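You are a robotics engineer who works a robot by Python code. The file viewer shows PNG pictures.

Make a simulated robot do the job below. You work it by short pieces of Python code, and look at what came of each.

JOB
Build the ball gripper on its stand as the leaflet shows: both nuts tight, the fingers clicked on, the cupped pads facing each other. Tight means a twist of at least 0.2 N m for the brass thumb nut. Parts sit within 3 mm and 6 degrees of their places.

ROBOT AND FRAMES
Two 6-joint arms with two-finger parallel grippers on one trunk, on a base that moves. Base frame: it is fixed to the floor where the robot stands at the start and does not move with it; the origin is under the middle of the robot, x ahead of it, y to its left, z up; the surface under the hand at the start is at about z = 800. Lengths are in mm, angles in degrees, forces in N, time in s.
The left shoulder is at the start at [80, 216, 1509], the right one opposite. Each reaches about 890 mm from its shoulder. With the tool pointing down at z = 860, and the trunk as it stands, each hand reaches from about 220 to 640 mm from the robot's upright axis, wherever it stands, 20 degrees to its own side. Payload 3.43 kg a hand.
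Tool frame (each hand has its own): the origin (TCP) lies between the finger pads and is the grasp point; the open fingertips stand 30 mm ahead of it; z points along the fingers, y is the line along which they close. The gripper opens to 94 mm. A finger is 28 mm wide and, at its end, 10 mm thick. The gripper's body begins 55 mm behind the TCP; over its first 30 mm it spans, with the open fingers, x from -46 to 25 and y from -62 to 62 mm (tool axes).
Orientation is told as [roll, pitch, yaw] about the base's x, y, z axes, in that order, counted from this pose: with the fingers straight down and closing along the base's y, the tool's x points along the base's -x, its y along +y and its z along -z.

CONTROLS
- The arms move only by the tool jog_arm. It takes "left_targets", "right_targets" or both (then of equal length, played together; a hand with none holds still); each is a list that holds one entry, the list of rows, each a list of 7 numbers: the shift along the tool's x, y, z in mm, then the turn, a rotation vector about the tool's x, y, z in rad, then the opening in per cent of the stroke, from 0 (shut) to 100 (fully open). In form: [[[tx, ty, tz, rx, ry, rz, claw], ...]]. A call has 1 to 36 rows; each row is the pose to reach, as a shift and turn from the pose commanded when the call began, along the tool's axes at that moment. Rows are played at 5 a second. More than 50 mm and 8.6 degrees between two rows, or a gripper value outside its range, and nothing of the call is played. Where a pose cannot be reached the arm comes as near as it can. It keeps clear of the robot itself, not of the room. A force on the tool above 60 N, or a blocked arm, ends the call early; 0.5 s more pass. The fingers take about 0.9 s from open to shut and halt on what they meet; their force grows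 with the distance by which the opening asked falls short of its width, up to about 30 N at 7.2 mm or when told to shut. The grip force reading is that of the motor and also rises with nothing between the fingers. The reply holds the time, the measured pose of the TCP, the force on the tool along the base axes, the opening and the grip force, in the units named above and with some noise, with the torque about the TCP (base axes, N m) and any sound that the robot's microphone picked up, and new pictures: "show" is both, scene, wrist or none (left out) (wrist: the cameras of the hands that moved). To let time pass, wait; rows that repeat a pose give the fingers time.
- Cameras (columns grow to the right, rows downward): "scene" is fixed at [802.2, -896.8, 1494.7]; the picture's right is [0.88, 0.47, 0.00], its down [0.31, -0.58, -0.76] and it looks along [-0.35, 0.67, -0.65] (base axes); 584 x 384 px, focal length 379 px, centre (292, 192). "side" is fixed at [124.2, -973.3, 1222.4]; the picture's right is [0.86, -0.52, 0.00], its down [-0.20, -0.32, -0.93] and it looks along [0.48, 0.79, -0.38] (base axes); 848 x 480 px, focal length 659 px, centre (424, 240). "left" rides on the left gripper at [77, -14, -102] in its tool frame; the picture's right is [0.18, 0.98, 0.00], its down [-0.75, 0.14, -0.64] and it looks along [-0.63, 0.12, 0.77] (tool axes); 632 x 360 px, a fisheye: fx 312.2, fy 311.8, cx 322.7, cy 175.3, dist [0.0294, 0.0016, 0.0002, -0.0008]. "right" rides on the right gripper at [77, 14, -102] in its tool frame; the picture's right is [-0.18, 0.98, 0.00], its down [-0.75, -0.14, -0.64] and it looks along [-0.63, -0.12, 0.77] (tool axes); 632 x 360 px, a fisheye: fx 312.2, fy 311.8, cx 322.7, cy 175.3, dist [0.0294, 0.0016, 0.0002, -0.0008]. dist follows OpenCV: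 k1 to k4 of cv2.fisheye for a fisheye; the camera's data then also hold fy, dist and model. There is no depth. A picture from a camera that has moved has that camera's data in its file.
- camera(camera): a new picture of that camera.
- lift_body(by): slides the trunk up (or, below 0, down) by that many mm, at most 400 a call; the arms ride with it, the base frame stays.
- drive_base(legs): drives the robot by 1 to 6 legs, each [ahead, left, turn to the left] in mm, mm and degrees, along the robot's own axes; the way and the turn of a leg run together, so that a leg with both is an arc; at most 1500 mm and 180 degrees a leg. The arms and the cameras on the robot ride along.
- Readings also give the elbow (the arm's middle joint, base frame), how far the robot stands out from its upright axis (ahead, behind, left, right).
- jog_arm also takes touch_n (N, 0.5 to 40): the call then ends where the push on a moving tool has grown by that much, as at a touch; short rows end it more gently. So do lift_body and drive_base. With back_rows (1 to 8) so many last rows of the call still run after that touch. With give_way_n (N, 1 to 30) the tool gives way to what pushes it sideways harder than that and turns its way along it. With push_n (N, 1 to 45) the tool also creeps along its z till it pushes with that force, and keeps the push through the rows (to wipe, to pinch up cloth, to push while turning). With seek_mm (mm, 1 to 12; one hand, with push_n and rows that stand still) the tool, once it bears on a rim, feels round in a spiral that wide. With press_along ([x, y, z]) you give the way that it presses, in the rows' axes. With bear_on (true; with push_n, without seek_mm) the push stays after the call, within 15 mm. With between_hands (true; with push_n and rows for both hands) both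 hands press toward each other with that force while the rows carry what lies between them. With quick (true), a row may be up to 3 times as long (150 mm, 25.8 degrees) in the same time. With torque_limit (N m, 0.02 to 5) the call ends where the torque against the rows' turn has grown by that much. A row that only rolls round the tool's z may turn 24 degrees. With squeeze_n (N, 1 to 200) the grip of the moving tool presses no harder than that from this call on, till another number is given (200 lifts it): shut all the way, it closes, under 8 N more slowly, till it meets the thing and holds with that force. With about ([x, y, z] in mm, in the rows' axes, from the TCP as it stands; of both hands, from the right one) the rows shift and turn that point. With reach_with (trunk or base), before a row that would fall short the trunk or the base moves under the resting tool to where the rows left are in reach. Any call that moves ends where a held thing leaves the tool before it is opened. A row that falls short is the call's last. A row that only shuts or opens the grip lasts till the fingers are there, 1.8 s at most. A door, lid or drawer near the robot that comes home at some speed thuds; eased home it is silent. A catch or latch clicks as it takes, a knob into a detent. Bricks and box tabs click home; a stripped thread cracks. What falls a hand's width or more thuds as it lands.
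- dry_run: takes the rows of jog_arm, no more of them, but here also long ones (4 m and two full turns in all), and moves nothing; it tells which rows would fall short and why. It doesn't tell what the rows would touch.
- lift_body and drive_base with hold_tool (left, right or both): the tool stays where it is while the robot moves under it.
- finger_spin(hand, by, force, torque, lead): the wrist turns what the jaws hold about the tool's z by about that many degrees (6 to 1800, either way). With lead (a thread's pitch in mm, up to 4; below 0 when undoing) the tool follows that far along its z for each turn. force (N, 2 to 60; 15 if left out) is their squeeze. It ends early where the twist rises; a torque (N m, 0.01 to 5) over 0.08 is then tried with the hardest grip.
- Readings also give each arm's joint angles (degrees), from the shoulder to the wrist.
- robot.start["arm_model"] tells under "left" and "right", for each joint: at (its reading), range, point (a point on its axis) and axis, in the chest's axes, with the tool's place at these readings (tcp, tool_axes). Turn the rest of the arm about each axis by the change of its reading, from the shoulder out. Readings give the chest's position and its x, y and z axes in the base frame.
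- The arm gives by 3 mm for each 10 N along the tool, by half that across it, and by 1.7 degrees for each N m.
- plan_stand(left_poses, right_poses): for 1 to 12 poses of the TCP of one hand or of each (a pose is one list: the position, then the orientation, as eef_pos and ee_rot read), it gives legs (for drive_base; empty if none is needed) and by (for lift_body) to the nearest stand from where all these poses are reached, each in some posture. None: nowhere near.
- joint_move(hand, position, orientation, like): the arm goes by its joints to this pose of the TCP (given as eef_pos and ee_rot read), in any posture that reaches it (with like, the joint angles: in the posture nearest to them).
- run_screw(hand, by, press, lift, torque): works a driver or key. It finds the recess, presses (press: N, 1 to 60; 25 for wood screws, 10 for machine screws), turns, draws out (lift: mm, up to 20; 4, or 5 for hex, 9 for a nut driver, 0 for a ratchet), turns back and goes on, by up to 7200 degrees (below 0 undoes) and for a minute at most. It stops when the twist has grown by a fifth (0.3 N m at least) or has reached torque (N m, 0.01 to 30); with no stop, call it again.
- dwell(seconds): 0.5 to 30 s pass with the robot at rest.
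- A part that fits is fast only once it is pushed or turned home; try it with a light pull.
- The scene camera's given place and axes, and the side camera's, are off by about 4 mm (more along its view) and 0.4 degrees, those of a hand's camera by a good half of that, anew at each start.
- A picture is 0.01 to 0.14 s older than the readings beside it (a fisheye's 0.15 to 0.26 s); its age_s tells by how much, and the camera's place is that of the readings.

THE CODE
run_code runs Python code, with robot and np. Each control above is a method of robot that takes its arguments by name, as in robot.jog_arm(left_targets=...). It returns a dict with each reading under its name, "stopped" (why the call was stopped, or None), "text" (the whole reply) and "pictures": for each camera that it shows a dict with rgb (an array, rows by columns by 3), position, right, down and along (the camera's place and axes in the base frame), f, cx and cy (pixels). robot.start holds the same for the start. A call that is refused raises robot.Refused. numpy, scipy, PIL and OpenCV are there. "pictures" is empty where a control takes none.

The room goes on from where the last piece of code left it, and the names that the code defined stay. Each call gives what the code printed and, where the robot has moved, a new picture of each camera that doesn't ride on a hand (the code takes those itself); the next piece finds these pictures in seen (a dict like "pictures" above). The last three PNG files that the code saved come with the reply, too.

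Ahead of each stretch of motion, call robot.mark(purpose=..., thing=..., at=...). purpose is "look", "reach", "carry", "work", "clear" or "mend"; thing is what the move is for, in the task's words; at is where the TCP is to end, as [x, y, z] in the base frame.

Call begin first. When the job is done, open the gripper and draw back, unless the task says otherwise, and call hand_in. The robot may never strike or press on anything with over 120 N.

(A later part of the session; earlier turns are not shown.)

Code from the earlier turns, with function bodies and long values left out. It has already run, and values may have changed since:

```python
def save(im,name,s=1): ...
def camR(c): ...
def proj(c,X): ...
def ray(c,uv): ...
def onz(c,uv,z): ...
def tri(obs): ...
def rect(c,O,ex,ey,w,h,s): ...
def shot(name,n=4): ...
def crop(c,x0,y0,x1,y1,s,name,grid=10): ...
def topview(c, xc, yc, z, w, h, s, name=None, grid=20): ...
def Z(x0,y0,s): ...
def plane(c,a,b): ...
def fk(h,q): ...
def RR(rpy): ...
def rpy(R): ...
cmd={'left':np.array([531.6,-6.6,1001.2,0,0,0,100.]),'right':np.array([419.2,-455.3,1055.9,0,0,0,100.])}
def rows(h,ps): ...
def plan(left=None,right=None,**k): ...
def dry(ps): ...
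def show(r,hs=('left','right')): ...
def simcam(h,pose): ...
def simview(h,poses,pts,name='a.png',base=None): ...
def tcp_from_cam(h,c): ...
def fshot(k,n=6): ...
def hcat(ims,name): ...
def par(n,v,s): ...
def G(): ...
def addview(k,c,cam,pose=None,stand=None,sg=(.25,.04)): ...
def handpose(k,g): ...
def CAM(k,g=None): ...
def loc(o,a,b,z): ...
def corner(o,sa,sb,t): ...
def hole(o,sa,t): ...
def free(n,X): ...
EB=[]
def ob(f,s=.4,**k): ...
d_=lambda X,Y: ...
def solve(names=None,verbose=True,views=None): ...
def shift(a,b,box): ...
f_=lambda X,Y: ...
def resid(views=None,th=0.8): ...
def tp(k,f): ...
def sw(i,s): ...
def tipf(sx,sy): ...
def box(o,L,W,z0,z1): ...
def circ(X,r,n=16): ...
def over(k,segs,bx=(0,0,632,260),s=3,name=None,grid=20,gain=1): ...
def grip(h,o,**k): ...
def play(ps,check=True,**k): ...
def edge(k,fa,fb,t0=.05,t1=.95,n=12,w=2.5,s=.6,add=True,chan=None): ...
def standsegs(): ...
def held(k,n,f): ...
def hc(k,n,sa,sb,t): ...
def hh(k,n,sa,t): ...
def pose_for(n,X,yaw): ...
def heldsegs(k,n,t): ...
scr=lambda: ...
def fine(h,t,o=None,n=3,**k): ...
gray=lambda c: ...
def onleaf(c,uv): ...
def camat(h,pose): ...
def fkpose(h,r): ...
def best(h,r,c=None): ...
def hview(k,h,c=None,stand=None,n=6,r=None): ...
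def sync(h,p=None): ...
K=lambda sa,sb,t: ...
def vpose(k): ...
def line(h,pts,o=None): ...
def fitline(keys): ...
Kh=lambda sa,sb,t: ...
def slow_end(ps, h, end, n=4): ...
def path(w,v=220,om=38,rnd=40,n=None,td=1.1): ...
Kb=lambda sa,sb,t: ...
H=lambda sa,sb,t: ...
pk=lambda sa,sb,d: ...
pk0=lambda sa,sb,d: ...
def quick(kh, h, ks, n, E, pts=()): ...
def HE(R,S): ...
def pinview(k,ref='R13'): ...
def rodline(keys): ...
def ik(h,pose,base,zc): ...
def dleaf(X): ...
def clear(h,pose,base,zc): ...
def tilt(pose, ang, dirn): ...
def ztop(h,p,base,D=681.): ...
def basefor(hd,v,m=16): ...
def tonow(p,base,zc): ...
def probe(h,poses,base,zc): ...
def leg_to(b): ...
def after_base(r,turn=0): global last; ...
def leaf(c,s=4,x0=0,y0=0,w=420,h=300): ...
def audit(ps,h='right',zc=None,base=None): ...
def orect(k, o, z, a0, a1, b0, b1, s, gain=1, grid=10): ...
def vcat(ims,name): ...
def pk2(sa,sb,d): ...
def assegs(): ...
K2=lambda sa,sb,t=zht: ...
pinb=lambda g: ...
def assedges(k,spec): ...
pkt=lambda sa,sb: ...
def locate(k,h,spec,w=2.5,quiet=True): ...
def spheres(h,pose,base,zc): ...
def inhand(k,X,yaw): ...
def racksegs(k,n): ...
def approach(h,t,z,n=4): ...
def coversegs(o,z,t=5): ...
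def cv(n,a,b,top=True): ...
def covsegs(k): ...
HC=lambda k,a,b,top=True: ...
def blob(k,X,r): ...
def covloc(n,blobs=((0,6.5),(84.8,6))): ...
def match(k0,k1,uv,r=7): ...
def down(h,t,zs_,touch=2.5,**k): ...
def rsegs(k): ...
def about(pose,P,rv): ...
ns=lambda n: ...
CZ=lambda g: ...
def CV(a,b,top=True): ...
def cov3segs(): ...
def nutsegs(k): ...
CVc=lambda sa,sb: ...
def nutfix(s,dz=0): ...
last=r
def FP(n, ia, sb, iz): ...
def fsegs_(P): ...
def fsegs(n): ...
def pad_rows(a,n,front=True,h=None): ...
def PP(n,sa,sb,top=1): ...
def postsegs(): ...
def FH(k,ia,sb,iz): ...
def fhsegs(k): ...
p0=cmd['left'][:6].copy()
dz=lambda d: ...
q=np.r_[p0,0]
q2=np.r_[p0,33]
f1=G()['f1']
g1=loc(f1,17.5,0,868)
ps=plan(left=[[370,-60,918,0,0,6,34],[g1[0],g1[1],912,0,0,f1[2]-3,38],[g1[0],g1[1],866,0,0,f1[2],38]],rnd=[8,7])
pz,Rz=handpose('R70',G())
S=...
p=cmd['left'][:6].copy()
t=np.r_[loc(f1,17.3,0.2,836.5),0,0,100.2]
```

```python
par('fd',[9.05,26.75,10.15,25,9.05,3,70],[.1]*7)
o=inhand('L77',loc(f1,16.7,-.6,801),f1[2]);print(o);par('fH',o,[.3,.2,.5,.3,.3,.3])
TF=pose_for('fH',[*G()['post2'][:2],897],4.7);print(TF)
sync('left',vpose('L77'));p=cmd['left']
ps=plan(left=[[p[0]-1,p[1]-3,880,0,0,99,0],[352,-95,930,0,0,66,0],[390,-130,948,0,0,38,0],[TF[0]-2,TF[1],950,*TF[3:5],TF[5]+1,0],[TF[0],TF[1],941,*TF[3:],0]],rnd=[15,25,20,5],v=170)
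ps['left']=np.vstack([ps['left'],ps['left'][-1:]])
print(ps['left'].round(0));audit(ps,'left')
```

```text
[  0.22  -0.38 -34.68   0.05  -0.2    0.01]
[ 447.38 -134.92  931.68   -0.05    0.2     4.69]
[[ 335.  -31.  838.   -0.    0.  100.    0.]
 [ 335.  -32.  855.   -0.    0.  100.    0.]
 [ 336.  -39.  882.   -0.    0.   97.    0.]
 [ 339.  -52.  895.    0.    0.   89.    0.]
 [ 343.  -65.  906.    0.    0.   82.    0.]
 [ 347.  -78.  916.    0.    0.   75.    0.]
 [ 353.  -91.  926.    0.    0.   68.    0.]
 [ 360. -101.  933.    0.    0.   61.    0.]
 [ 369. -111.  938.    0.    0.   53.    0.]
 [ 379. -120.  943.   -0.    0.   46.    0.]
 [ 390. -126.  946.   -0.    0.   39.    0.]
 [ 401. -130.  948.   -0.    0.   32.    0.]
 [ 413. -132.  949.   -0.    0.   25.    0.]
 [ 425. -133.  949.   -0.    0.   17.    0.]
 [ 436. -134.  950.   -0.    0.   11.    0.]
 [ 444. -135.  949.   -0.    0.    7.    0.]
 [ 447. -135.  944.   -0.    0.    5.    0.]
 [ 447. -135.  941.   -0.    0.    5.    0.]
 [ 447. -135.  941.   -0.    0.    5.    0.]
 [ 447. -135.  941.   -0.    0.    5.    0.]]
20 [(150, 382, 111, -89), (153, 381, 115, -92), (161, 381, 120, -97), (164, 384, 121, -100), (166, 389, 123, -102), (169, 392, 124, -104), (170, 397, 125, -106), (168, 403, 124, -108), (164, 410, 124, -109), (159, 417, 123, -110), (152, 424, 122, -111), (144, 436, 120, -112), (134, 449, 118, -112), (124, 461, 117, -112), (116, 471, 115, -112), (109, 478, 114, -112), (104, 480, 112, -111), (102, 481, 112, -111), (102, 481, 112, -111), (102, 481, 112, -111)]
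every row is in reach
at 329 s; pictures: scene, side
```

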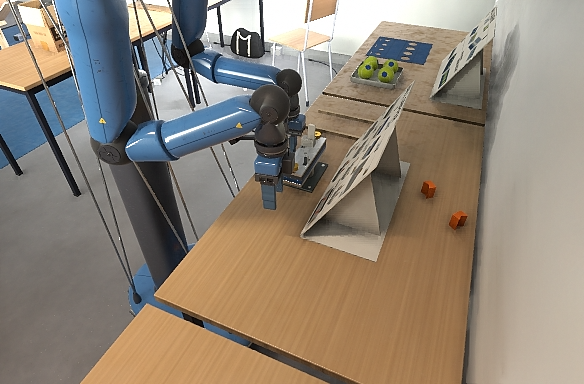

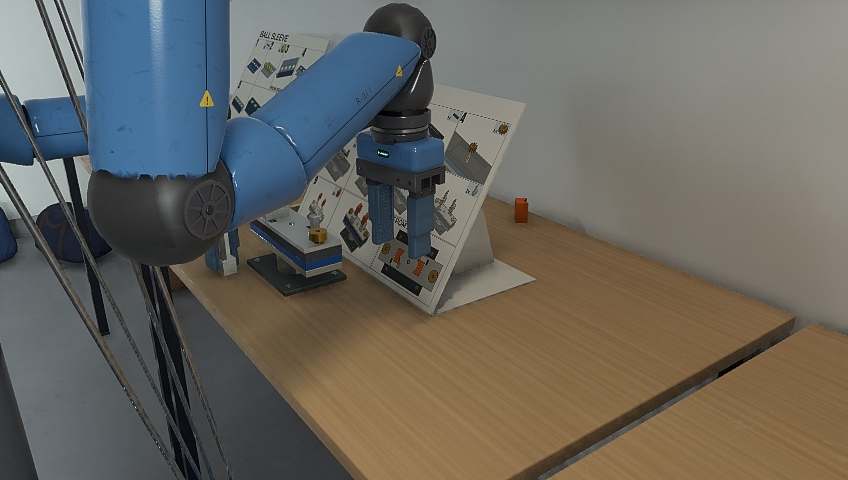

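```python
robot.mark(purpose='carry',thing='second white finger',at=[float(TF[0]),float(TF[1]),913.5])
play(ps)
hview('L78','left',stand='B2b');hview('R78','right',stand='B2b')
over('L78',cov3segs()+postsegs()+fhsegs('L78')+nutfix(-1),(190,0,520,160),4,'a71.png',gain=1.3)
over('R78',cov3segs()+postsegs()+fhsegs('L78'),(520,20,632,160),7,'a72.png',gain=1.2)
```

```text
t 332.7 stopped: None {"left joints allow a turn about the tool's z of": [190.0, -150.0]}
  left [447.8, -135.0, 941.6] [0.1, 0.4, 4.5] F [0.7, 0.4, -0.3] T [0.0, -0.02, -0.01] w 20.0 g 29.9
L78 [ 447.33 -134.93  941.67    0.08    0.43    4.55] cmd [ 447.38 -134.92  941.     -0.05    0.2     4.69    0.  ]
R78 [ 469.43 -349.53  951.41    0.28   -0.12   15.28] cmd [ 470. -350.  952.    0.    0.   15.   55.]
at 333 s; pictures: scene, side, a71.png, a72.png
```

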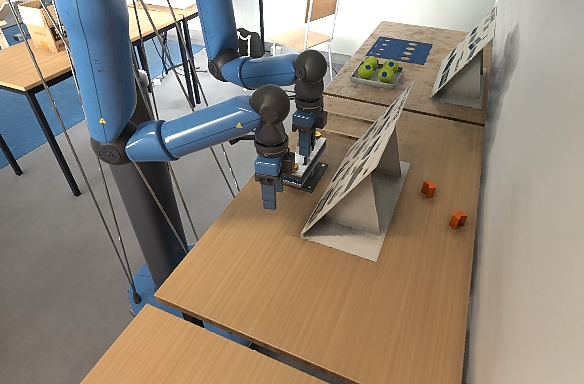

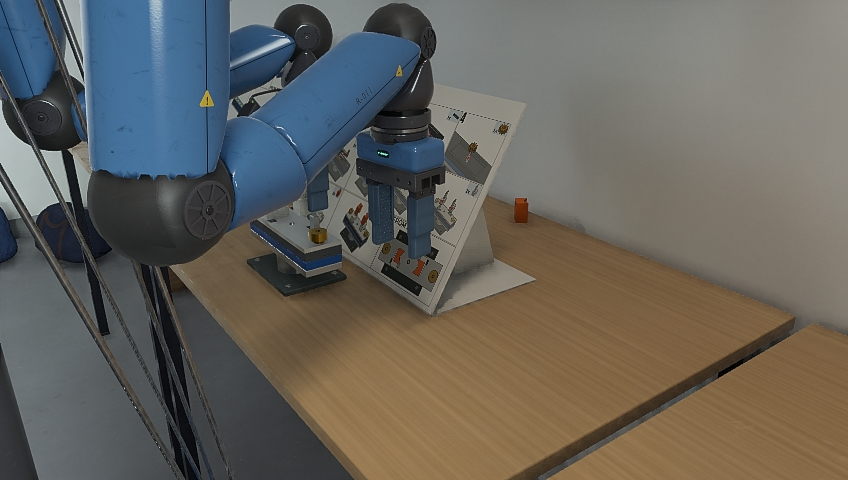

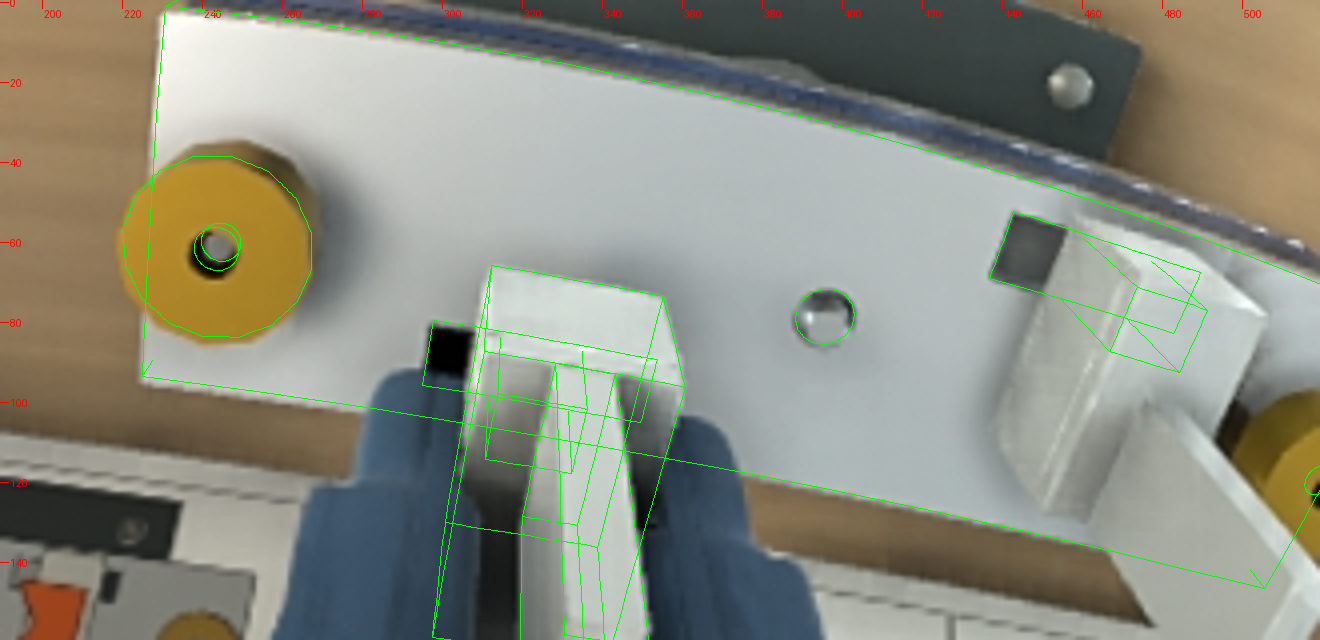

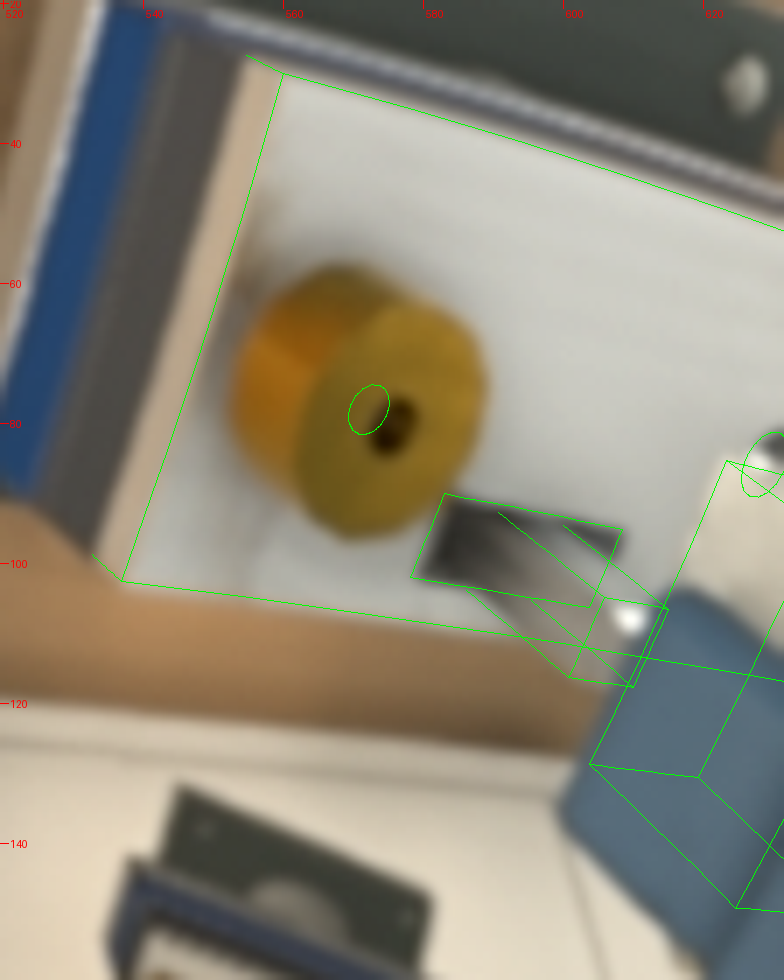

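```python
SP6=[(CVc,(-1,1),(1,1),.08,.7,14),(CVc,(-1,-1),(1,-1),.01,.15,5),(CVc,(-1,-1),(1,-1),.5,.75,7),(CVc,(-1,1),(-1,-1),.08,.35,5),(CVc,(-1,1),(-1,-1),.88,.97,3),(CV,(22.3,12.1),(22.3,22.7),.2,.8,3),(CV,(-55.4,-12.1),(-55.4,-22.7),.2,.6,3)]
locate('L79','left',SP6,w=2.5,quiet=False)
TF[3:5]=[.05,.25];p=cmd['left'][:6].copy();e=TF.copy();e[2]=934.5
play(line('left',[p+(e-p)*f for f in (.5,.85,1,1,1)]))
locate('L80','left',SP6,w=2.5);print(TF)
over('L80',cov3segs()+postsegs()+fhsegs('L80'),(190,0,520,160),4,'a73.png',gain=1.1)
```

```text
L79 [ 447.33 -134.93  941.67    0.08    0.43    4.55] cmd [ 447.38 -134.92  941.     -0.05    0.2     4.69    0.  ]
L79 edge [ 0.  -1.3 -0.1 -0.1 -0.4 -0.2 -0.5 -0.4 -1.1] 7
L79 edge [1.1 1.  1.  1.  0.6] 5
L79 edge [ 0.2 -0.2  0.  -0.2 -0.1 -0.3 -0.3] 7
L79 edge [-0.1  0.1  0.1  0.3  0.3] 5
L79 edge [ 0.1  0.  -0.2] 3
L79 edge [-0.2 -0.1 -0.2] 3
L79 edge [ 0.  -0.3 -0.3] 3
vL79 [-0.34  0.26 -0.49  0.02  0.01 -0.03] +- [0.12 0.11 0.23 0.04 0.04 0.04]
{'L79': 0.42}
  located [ 447.17 -134.79  940.65    0.1     0.44    4.68]
t 333.8 stopped: None {'left_mean force': [0.52, -0.1, -0.28], 'right_mean force': [0.5, -0.07, -0.26], "left joints allow a turn about the tool's z of": [190.0, -150.0]}
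  left [447.0, -135.6, 935.1] [0.1, 0.4, 4.5] F [-0.3, -0.1, -0.7] T [0.0, 0.0, 0.02] w 20.0 g 30.0
L80 [ 446.92 -135.48  935.46    0.13    0.4     4.5 ] cmd [ 447.38 -134.92  934.5     0.05    0.25    4.69    0.  ]
vL80 [-0.23  0.18 -0.6   0.02  0.01 -0.04] +- [0.11 0.1  0.22 0.04 0.04 0.04]
{'L80': 0.38}
  located [ 446.87 -135.41  934.33    0.14    0.41    4.63]
[ 447.38 -134.92  931.68    0.05    0.25    4.69]
at 334 s; pictures: scene, side, a73.png
```

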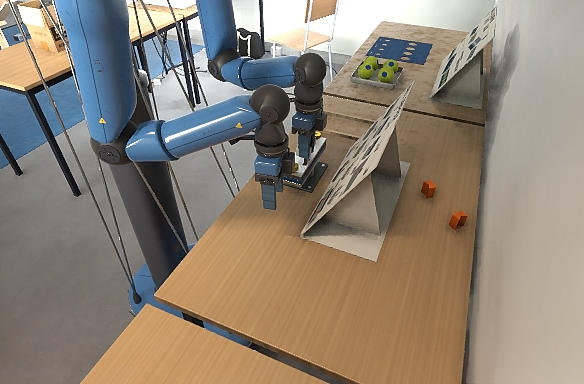

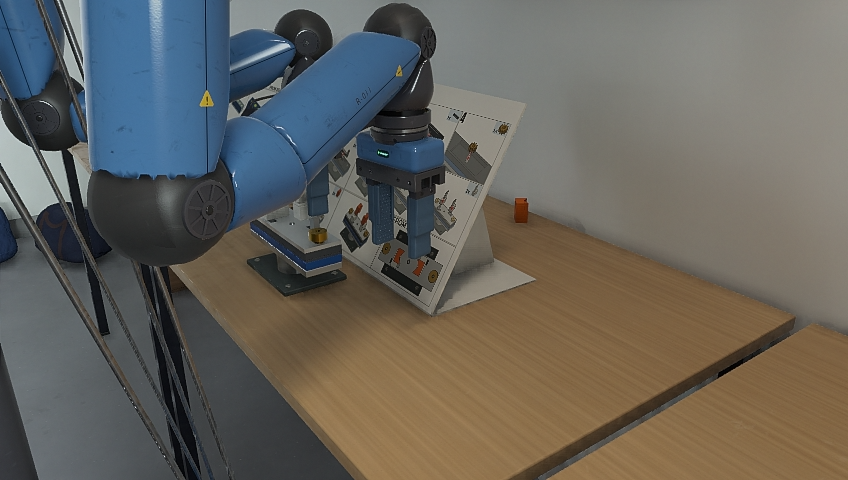

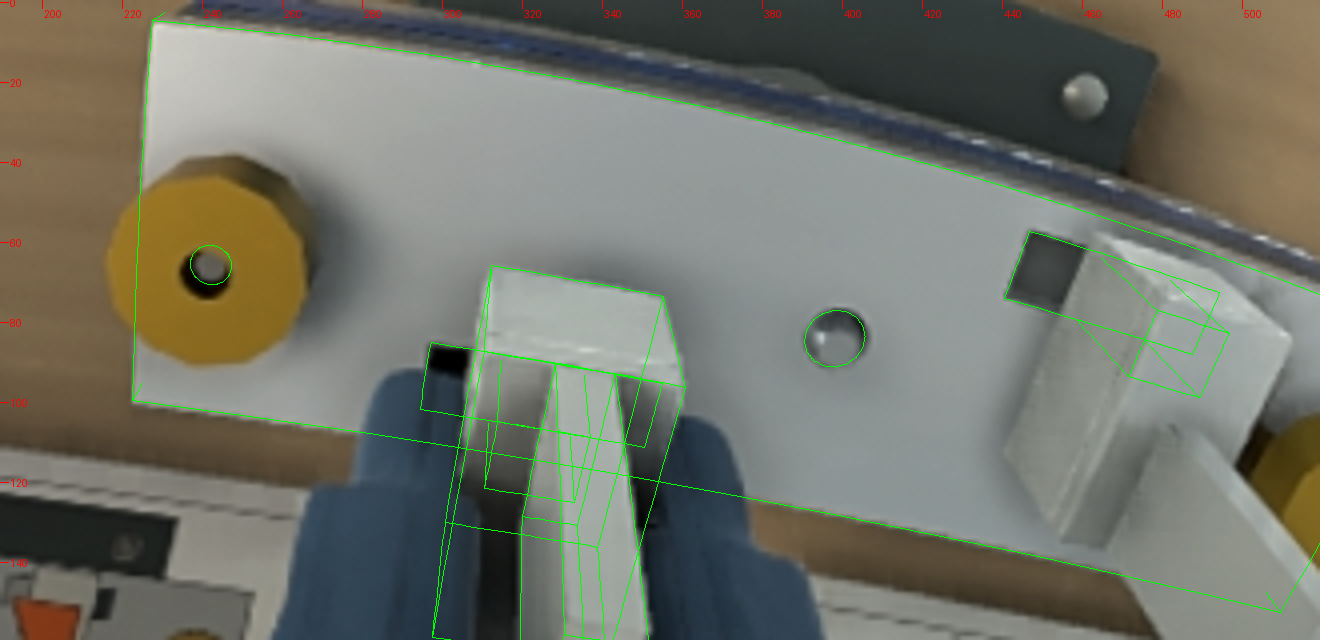

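```python
down('left',TF,(933,931.5,930,928,925.5,923,920,917.5,915,913,911.5,910),touch=8)
locate('L81','left',SP6[:6],w=2.5)
over('L81',cov3segs()+postsegs()+fhsegs('L81'),(190,0,520,180),4,'a74.png',gain=1.1)
```

```text
t 335.3 stopped: stopped in row 5 (left hand): the force on the tool changed by as much as was asked; the commanded pose now lies on the row's line, as far along as the tool got {"left joints allow a turn about the tool's z of": [190.0, -150.0], 'stopped in row 5 (left hand)': "the force on the tool changed by as much as was asked; the commanded pose now lies on the row's line, as far along as the tool got"}
  left [448.1, -138.1, 934.0] [0.1, 0.4, 4.5] F [-0.3, -0.1, 1.7] T [-0.01, 0.01, -0.02] w 20.0 g 29.3
L81 [ 447.29 -136.47  933.87    0.12    0.43    4.55] cmd [ 448.1 -138.1  934.     0.1    0.4    4.5    0. ]
vL81 [-0.08  0.26 -0.4   0.02  0.01 -0.04] +- [0.11 0.12 0.22 0.04 0.04 0.04]
{'L81': 0.39}
  located [ 447.39 -136.31  932.94    0.14    0.44    4.68]
at 335 s; pictures: scene, side, a74.png
```

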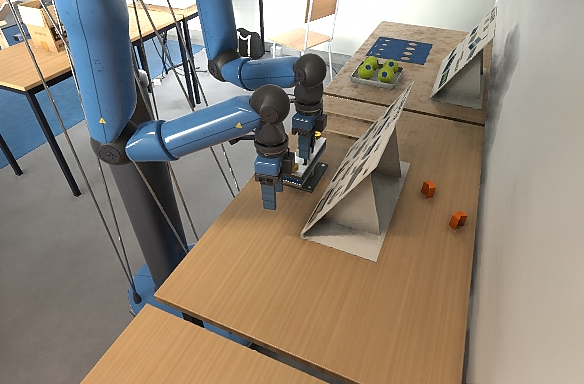

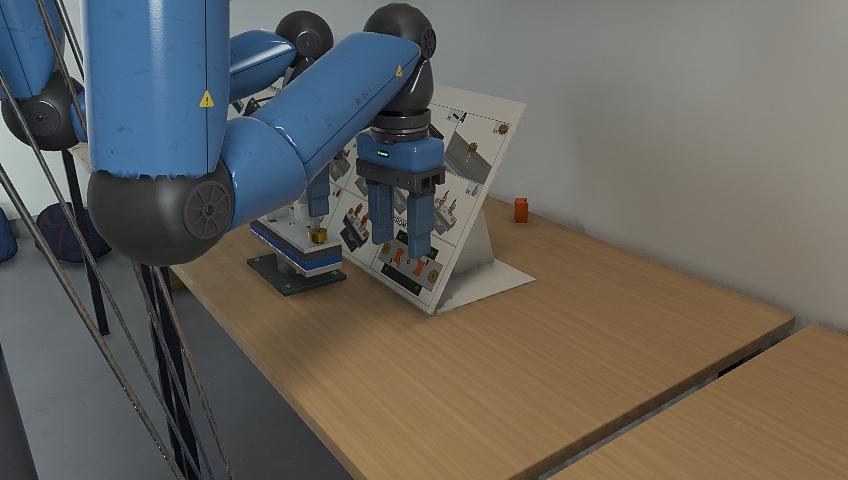

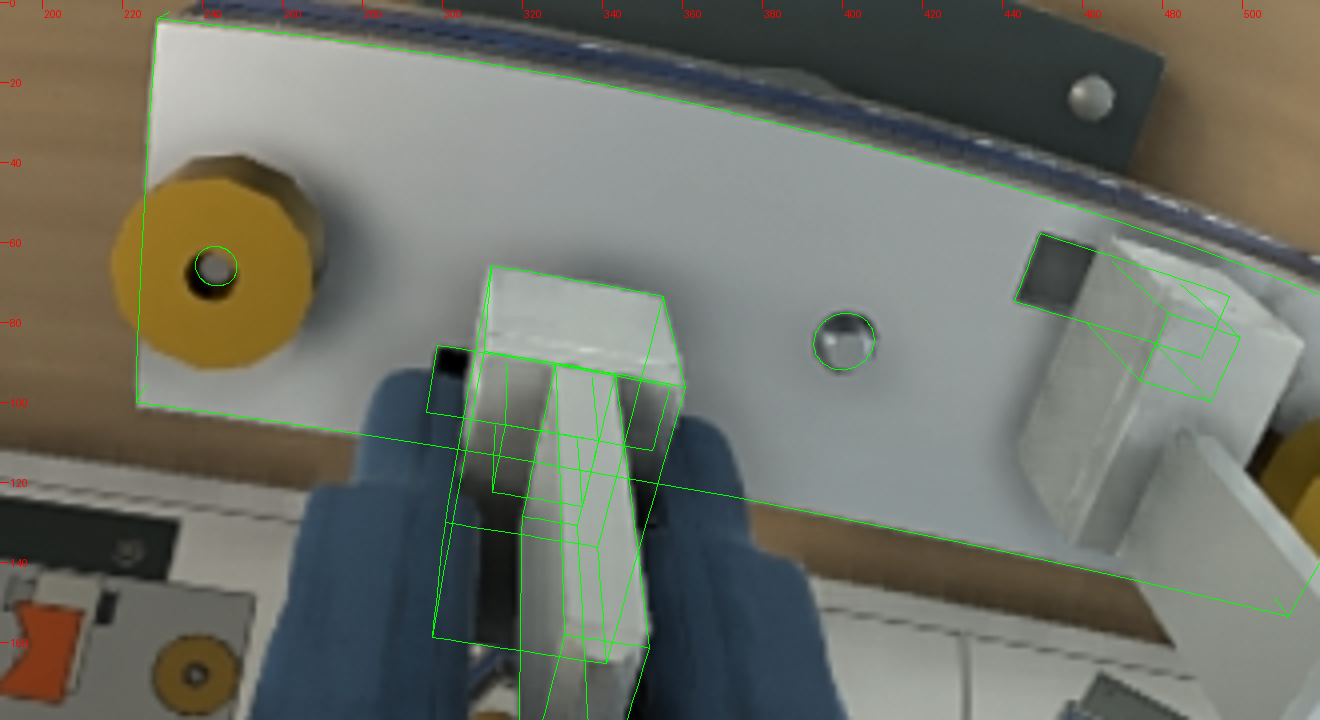

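```python
hview('R81','right',stand='B2b');addview('Sd81',fshot('side'),'side')
hcat([over(k,postsegs(),(250,75,305,140),9,grid=10,gain=1.2) for k in ('R47','R50')]+[over('L74',postsegs(),(160,115,220,170),9,grid=10,gain=1.2)],'a75.png')
hcat([over('R70',cov3segs()+postsegs(),(570,80,632,130),10,gain=1.2,grid=10),over('R81',cov3segs()+postsegs(),(570,80,632,130),10,gain=1.2,grid=10),over('Sd81',postsegs()+fhsegs('L81'),(290,190,335,240),10,gain=1.3,grid=10)],'a76.png')
print(fkpose('left',last),tcp_from_cam('left',robot.camera(camera='left')['pictures']['left']))
```

```text
R81 [ 469.3  -349.53  951.42    0.28   -0.12   15.28] cmd [ 470. -350.  952.    0.    0.   15.   55.]
[ 447.04 -136.13  934.      0.16    0.45    4.51] [ 447.61 -136.42  933.15    0.09    0.43    4.64]
at 335 s; pictures: a75.png, a76.png
```

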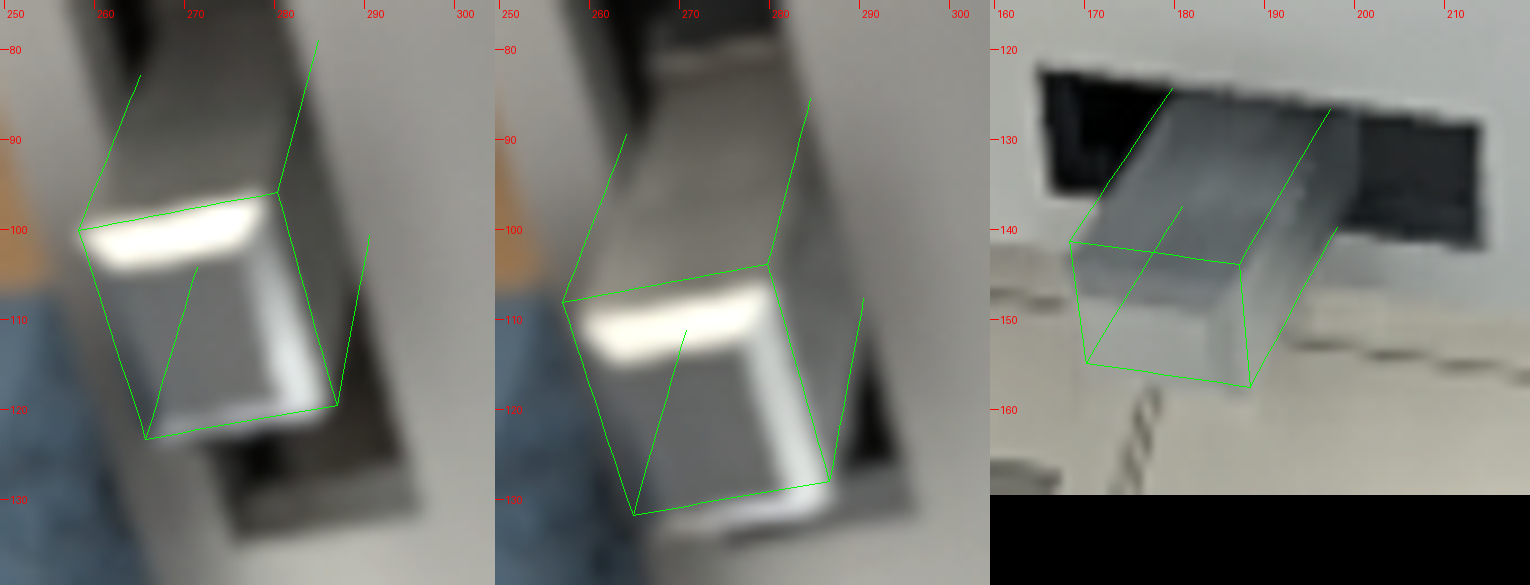

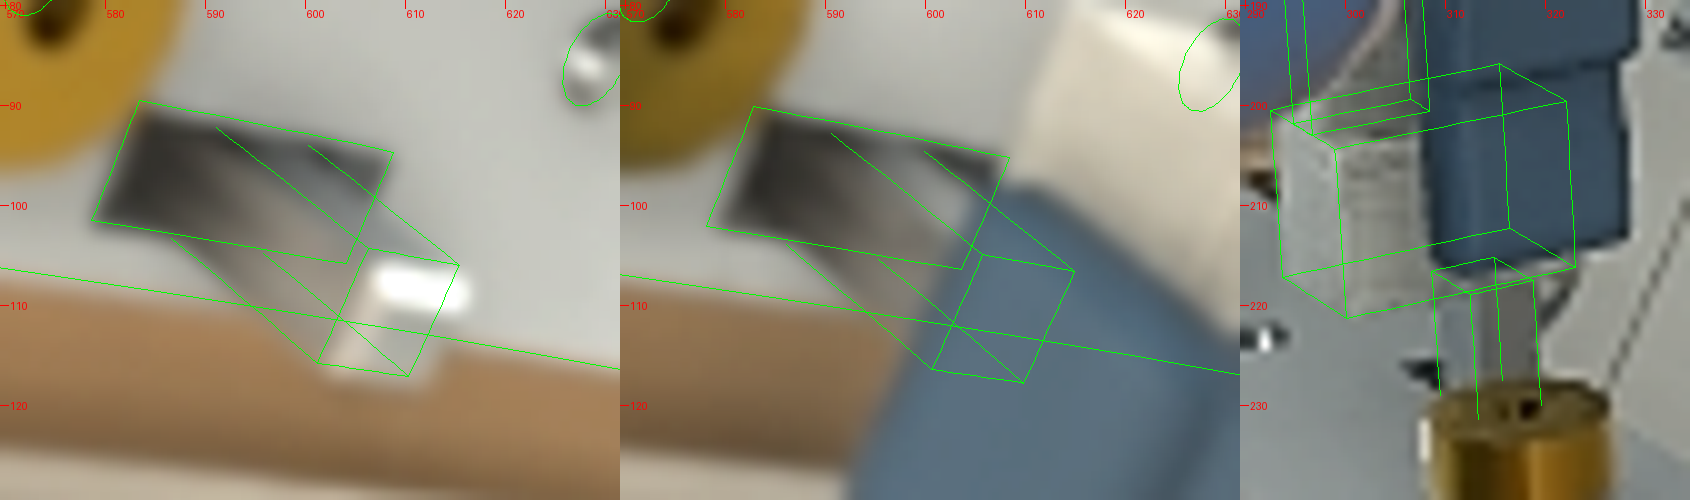

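```python
TF2=TF.copy();TF2[1]+=.6;TF2[3:5]=[.1,.35]
play(line('left',[np.r_[447.4,-135.6,934,TF2[3:]],np.r_[TF2[:2],934,TF2[3:]],np.r_[TF2[:2],933.6,TF2[3:]],np.r_[TF2[:2],933.6,TF2[3:]]]))
locate('L82','left',SP6[:6],w=2.5);print(TF2)
```

```text
t 336.2 stopped: None {"left joints allow a turn about the tool's z of": [190.0, -150.0]}
  left [447.9, -133.7, 934.0] [0.0, 0.1, 4.6] F [0.9, -0.2, -0.6] T [-0.05, 0.04, 0.0] w 20.0 g 30.1
L82 [ 447.05 -133.71  934.22   -0.04    0.12    4.58] cmd [ 447.38 -134.32  933.6     0.1     0.35    4.69    0.  ]
Traceback (most recent call last):
  File "code137", line 3, in <module>
    locate('L82','left',SP6[:6],w=2.5);print(TF2)
    ~~~~~~^^^^^^^^^^^^^^^^^^^^^^^^^^^^
  File "code64", line 10, in locate
    solve(['v'+k],verbose=['v'+k],views=[k])
    ~~~~~^^^^^^^^^^^^^^^^^^^^^^^^^^^^^^^^^^^
  File "code11", line 91, in solve
    s=least_squares(res,x0,method='lm',max_nfev=len(x0)*12+50)
  File "code11", line 86, in res
    n=np.cross(fa(g)-c['position'],fb(g)-c['position']);e=dirs@(M@n)/np.linalg.norm(n)*c['f'];rr.append(e);out.append(e/s)
                                                          ~~~~^^~~~~
ValueError: matmul: Input operand 1 has a mismatch in its core dimension 0, with gufunc signature (n?,k),(k,m?)->(n?,m?) (size 3 is different from 0)
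at 336 s; pictures: scene, side
```

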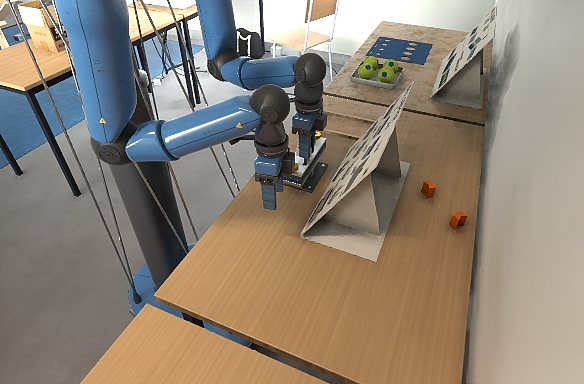

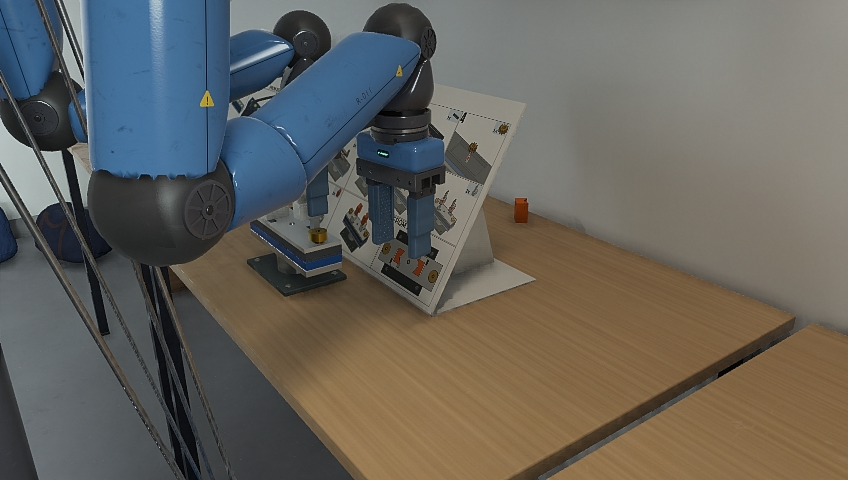

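```python
_edge=edge
def edge(*a,**k):
    _edge(*a,**k);EB[:]=[e_ for e_ in EB if len(e_[3])>0]
EB[:]=[e_ for e_ in EB if e_[0]!='L82']
p=locate('L82','left',SP6[:6],w=2.5)
assert np.linalg.norm(p[:2]-TF2[:2])<1.1
tt=p.copy();tt[:2]=(p[:2]*.6+TF2[:2]*.4)
down('left',tt,(932.3,931,929.5,927.5,925,922.5,920,917.5,915,913,911.5,910),touch=8)
locate('L83','left',SP6[:6],w=2.5)
over('L83',cov3segs()+postsegs()+fhsegs('L83'),(190,0,520,180),4,'a77.png',gain=1.1)
```

```text
L82 [ 447.05 -133.71  934.22   -0.04    0.12    4.58] cmd [ 447.38 -134.32  933.6     0.1     0.35    4.69    0.  ]
vL82 [-0.33  0.   -0.46  0.02  0.01 -0.05] +- [0.11 0.12 0.21 0.04 0.04 0.04]
{'L82': 0.38}
  located [ 446.9  -133.82  933.22   -0.03    0.13    4.7 ]
t 337.7 stopped: stopped in row 5 (left hand): the force on the tool changed by as much as was asked; the commanded pose now lies on the row's line, as far along as the tool got {"left joints allow a turn about the tool's z of": [190.0, -150.0], 'stopped in row 5 (left hand)': "the force on the tool changed by as much as was asked; the commanded pose now lies on the row's line, as far along as the tool got"}
  left [448.0, -134.4, 933.3] [-0.1, 0.2, 4.6] F [-2.3, -0.8, 2.2] T [-0.05, 0.06, 0.06] w 20.0 g 29.5
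L83 [ 447.82 -134.48  934.86   -0.09    0.17    4.59] cmd [ 448.  -134.4  933.3   -0.1    0.2    4.6    0. ]
vL83 [-0.4   0.65 -0.8   0.01  0.   -0.  ] +- [0.12 0.12 0.22 0.04 0.04 0.04]
{'L83': 0.31}
  located [ 447.6  -133.94  933.52   -0.08    0.17    4.75]
at 338 s; pictures: scene, side, a77.png
```

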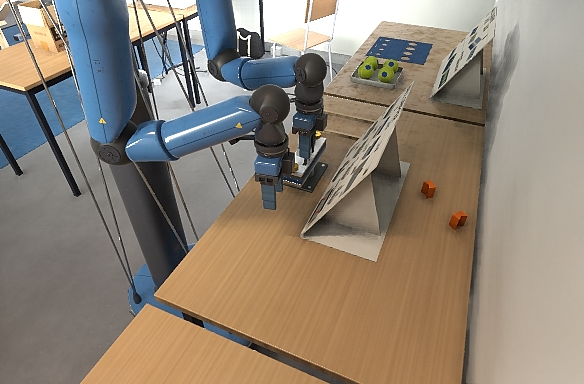

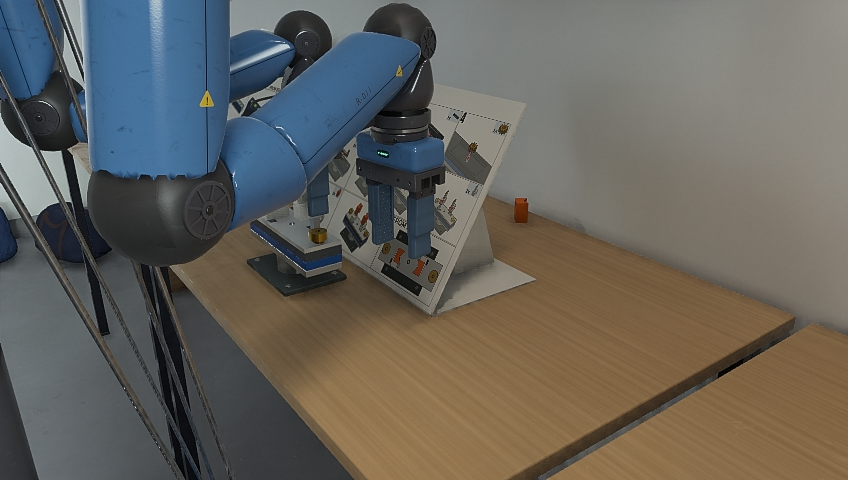

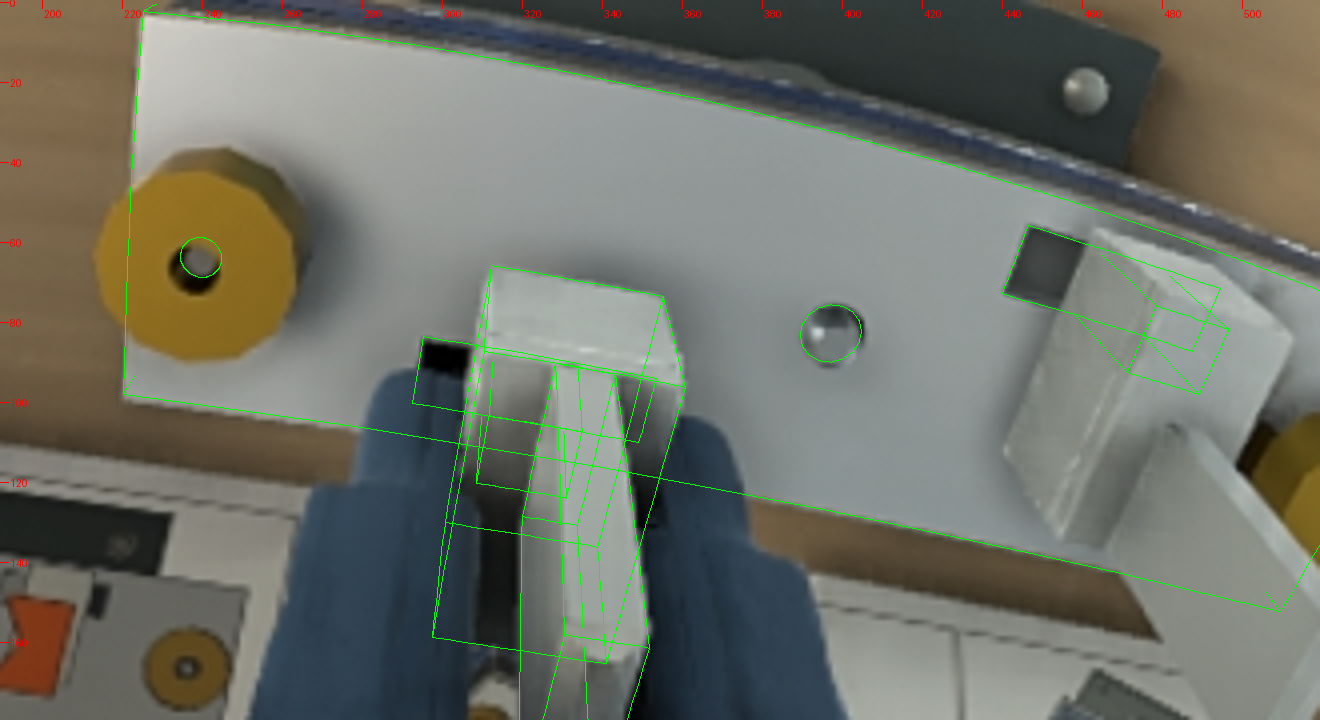

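```python
c3=G()['cov3']
hcat([orect('L83',c3,879,20,62,-16,32,14,1.2,5),orect('L83',c3,904,20,62,-16,32,14,1.2,5),orect('L76',c3,904,20,62,-16,32,14,1.2,5)],'a78.png')
hcat([orect('L76',c3,876.4,20,105,0,40,10,1.2,5),orect('R50',c3,896.5,-50,-28,-28,-6,18,1.2,5),orect('R47',c3,896.5,-50,-28,-28,-6,18,1.2,5)],'a79.png')
def tocov(X):
    t=np.radians(c3[2]);d=np.array(X)[:2]-c3[:2];return np.array([d@[np.cos(t),np.sin(t)],d@[-np.sin(t),np.cos(t)],X[2] if len(X)>2 else 0])
g=G()
for k in ('L80','L81','L82','L83'): print(k,[tocov((FH(k,i,1,0)(g)+FH(k,i,-1,0)(g))/2) for i in (0,1)])
print(tocov(g['post1']),tocov(g['post2']))
```

```text
L80 [array([-39.76,   9.04, 899.74]), array([-39.67, -26.76, 899.61])]
L81 [array([-40.72,   8.61, 898.37]), array([-40.61, -27.19, 898.22])]
L82 [array([-38.31,   8.71, 898.5 ]), array([-38.18, -27.09, 898.55])]
L83 [array([-38.53,   8.05, 898.83]), array([-38.38, -27.75, 898.85])]
[40.56 16.95 94.7 ] [-39.36 -18.08  94.7 ]
at 338 s; pictures: a78.png, a79.png
```

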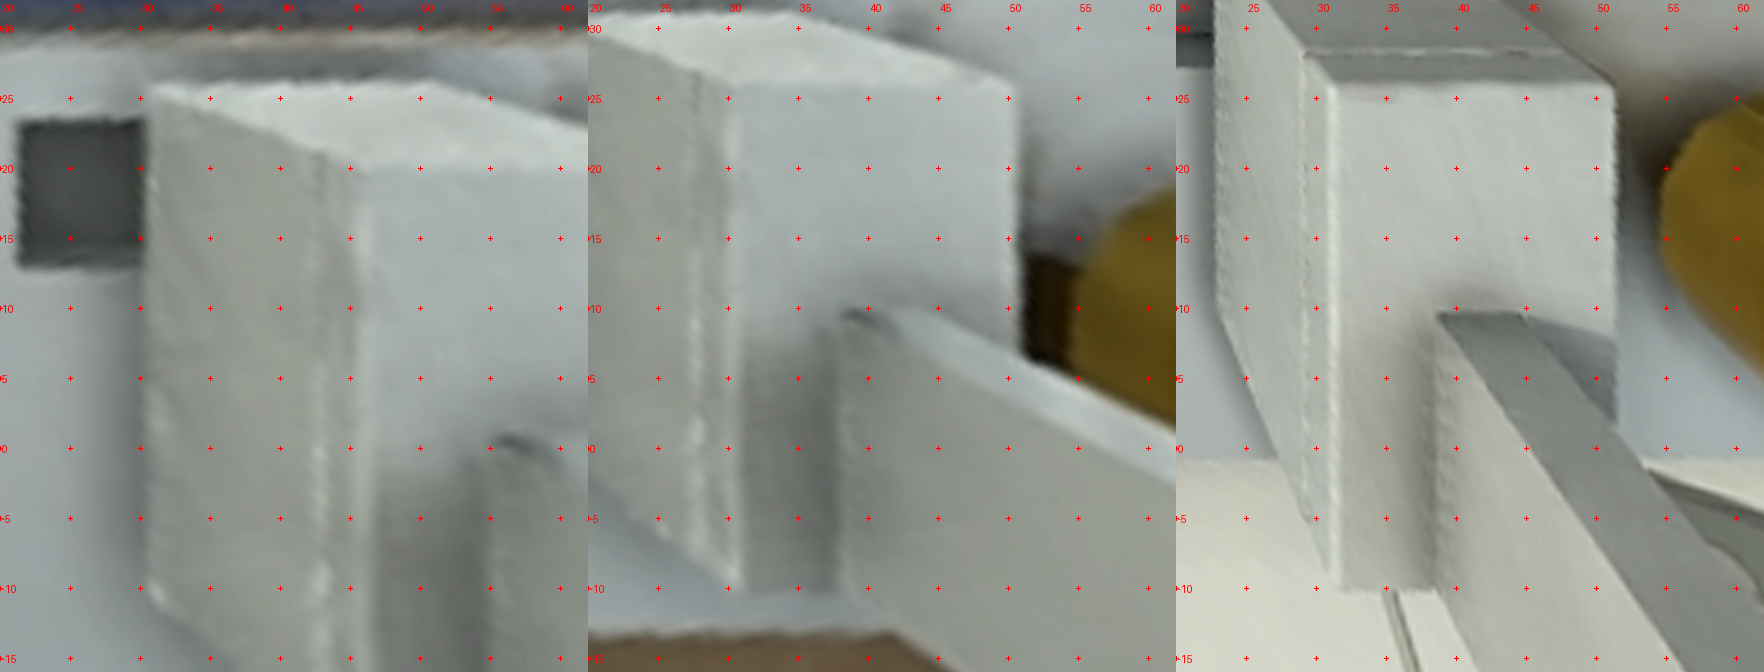

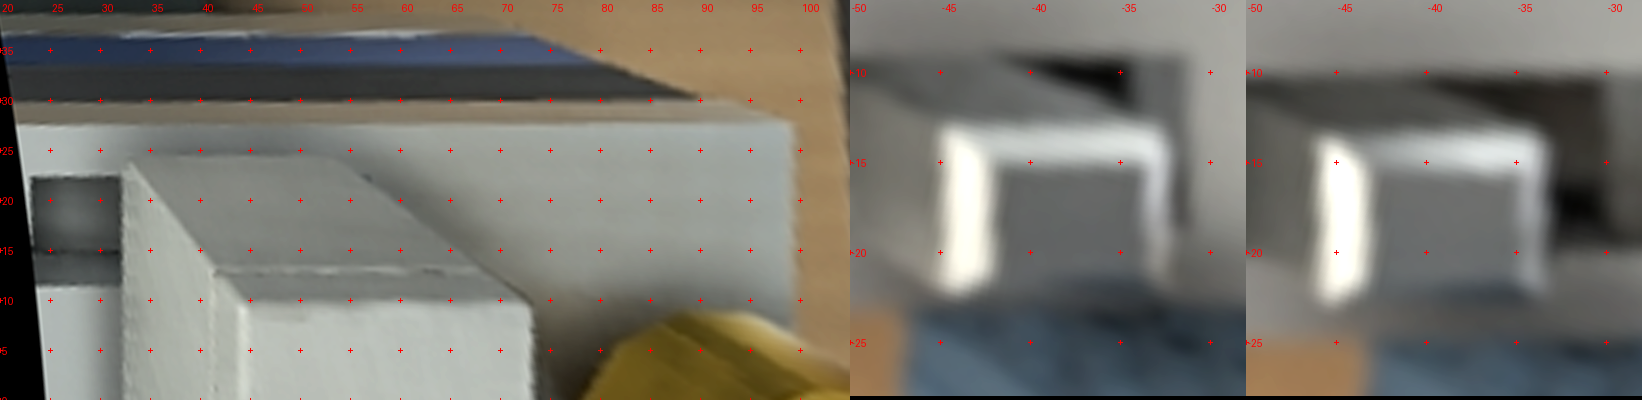

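```python
hview('R83','right',stand='B2b')
hcat([orect(k,c3,876.4,-62,-16,-28,-6,12,1.3,5) for k in ('L73','L74','L75')],'a80.png')
hcat([orect(k,c3,876.4,-62,-16,-28,-6,12,1.3,5) for k in ('R70','R81','R83')],'a81.png')
EB[:]=[e_ for e_ in EB if e_[0]!='L83']
ob(CV(0,0),L84=(396.7,83.3))
locate('L84','left',SP6[:6],w=3,quiet=False);g=G()
print([tocov((FH('L84',i,1,0)(g)+FH('L84',i,-1,0)(g))/2) for i in (0,1)])
over('L84',cov3segs()+postsegs()+fhsegs('L84'),(190,0,520,180),4,'a82.png',gain=1.1)
```

```text
R83 [ 469.24 -350.17  952.12    0.28   -0.13   15.28] cmd [ 470. -350.  952.    0.    0.   15.   55.]
L84 [ 447.82 -134.48  934.86   -0.09    0.17    4.59] cmd [ 447.6  -133.94  933.52   -0.08    0.17    4.75    0.  ]
L84 edge [-1.3 -0.1 -0.3 -0.2 -0.2 -0.4 -0.5 -0.4 -1.  -1.3 -1.  -0.5] 10
L84 edge [1.1 1.2 1.  1. ] 4
L84 edge [ 0.5  0.1  0.2 -0.2  0.  -0.1 -0.2] 7
L84 edge [0.2 0.2 0.2 0.4 0.1] 5
L84 edge [-0.1  0.   0. ] 3
L84 edge [0.2 0.2 0.1] 3
vL84 [-0.49  0.66 -0.91  0.02  0.01 -0.03] +- [0.11 0.11 0.21 0.04 0.04 0.04]
{'L84': 0.48}
  located [ 447.51 -133.94  933.42   -0.07    0.18    4.72]
[array([-38.5 ,   8.15, 898.72]), array([-38.36, -27.65, 898.74])]
at 338 s; pictures: a80.png, a81.png, a82.png
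```

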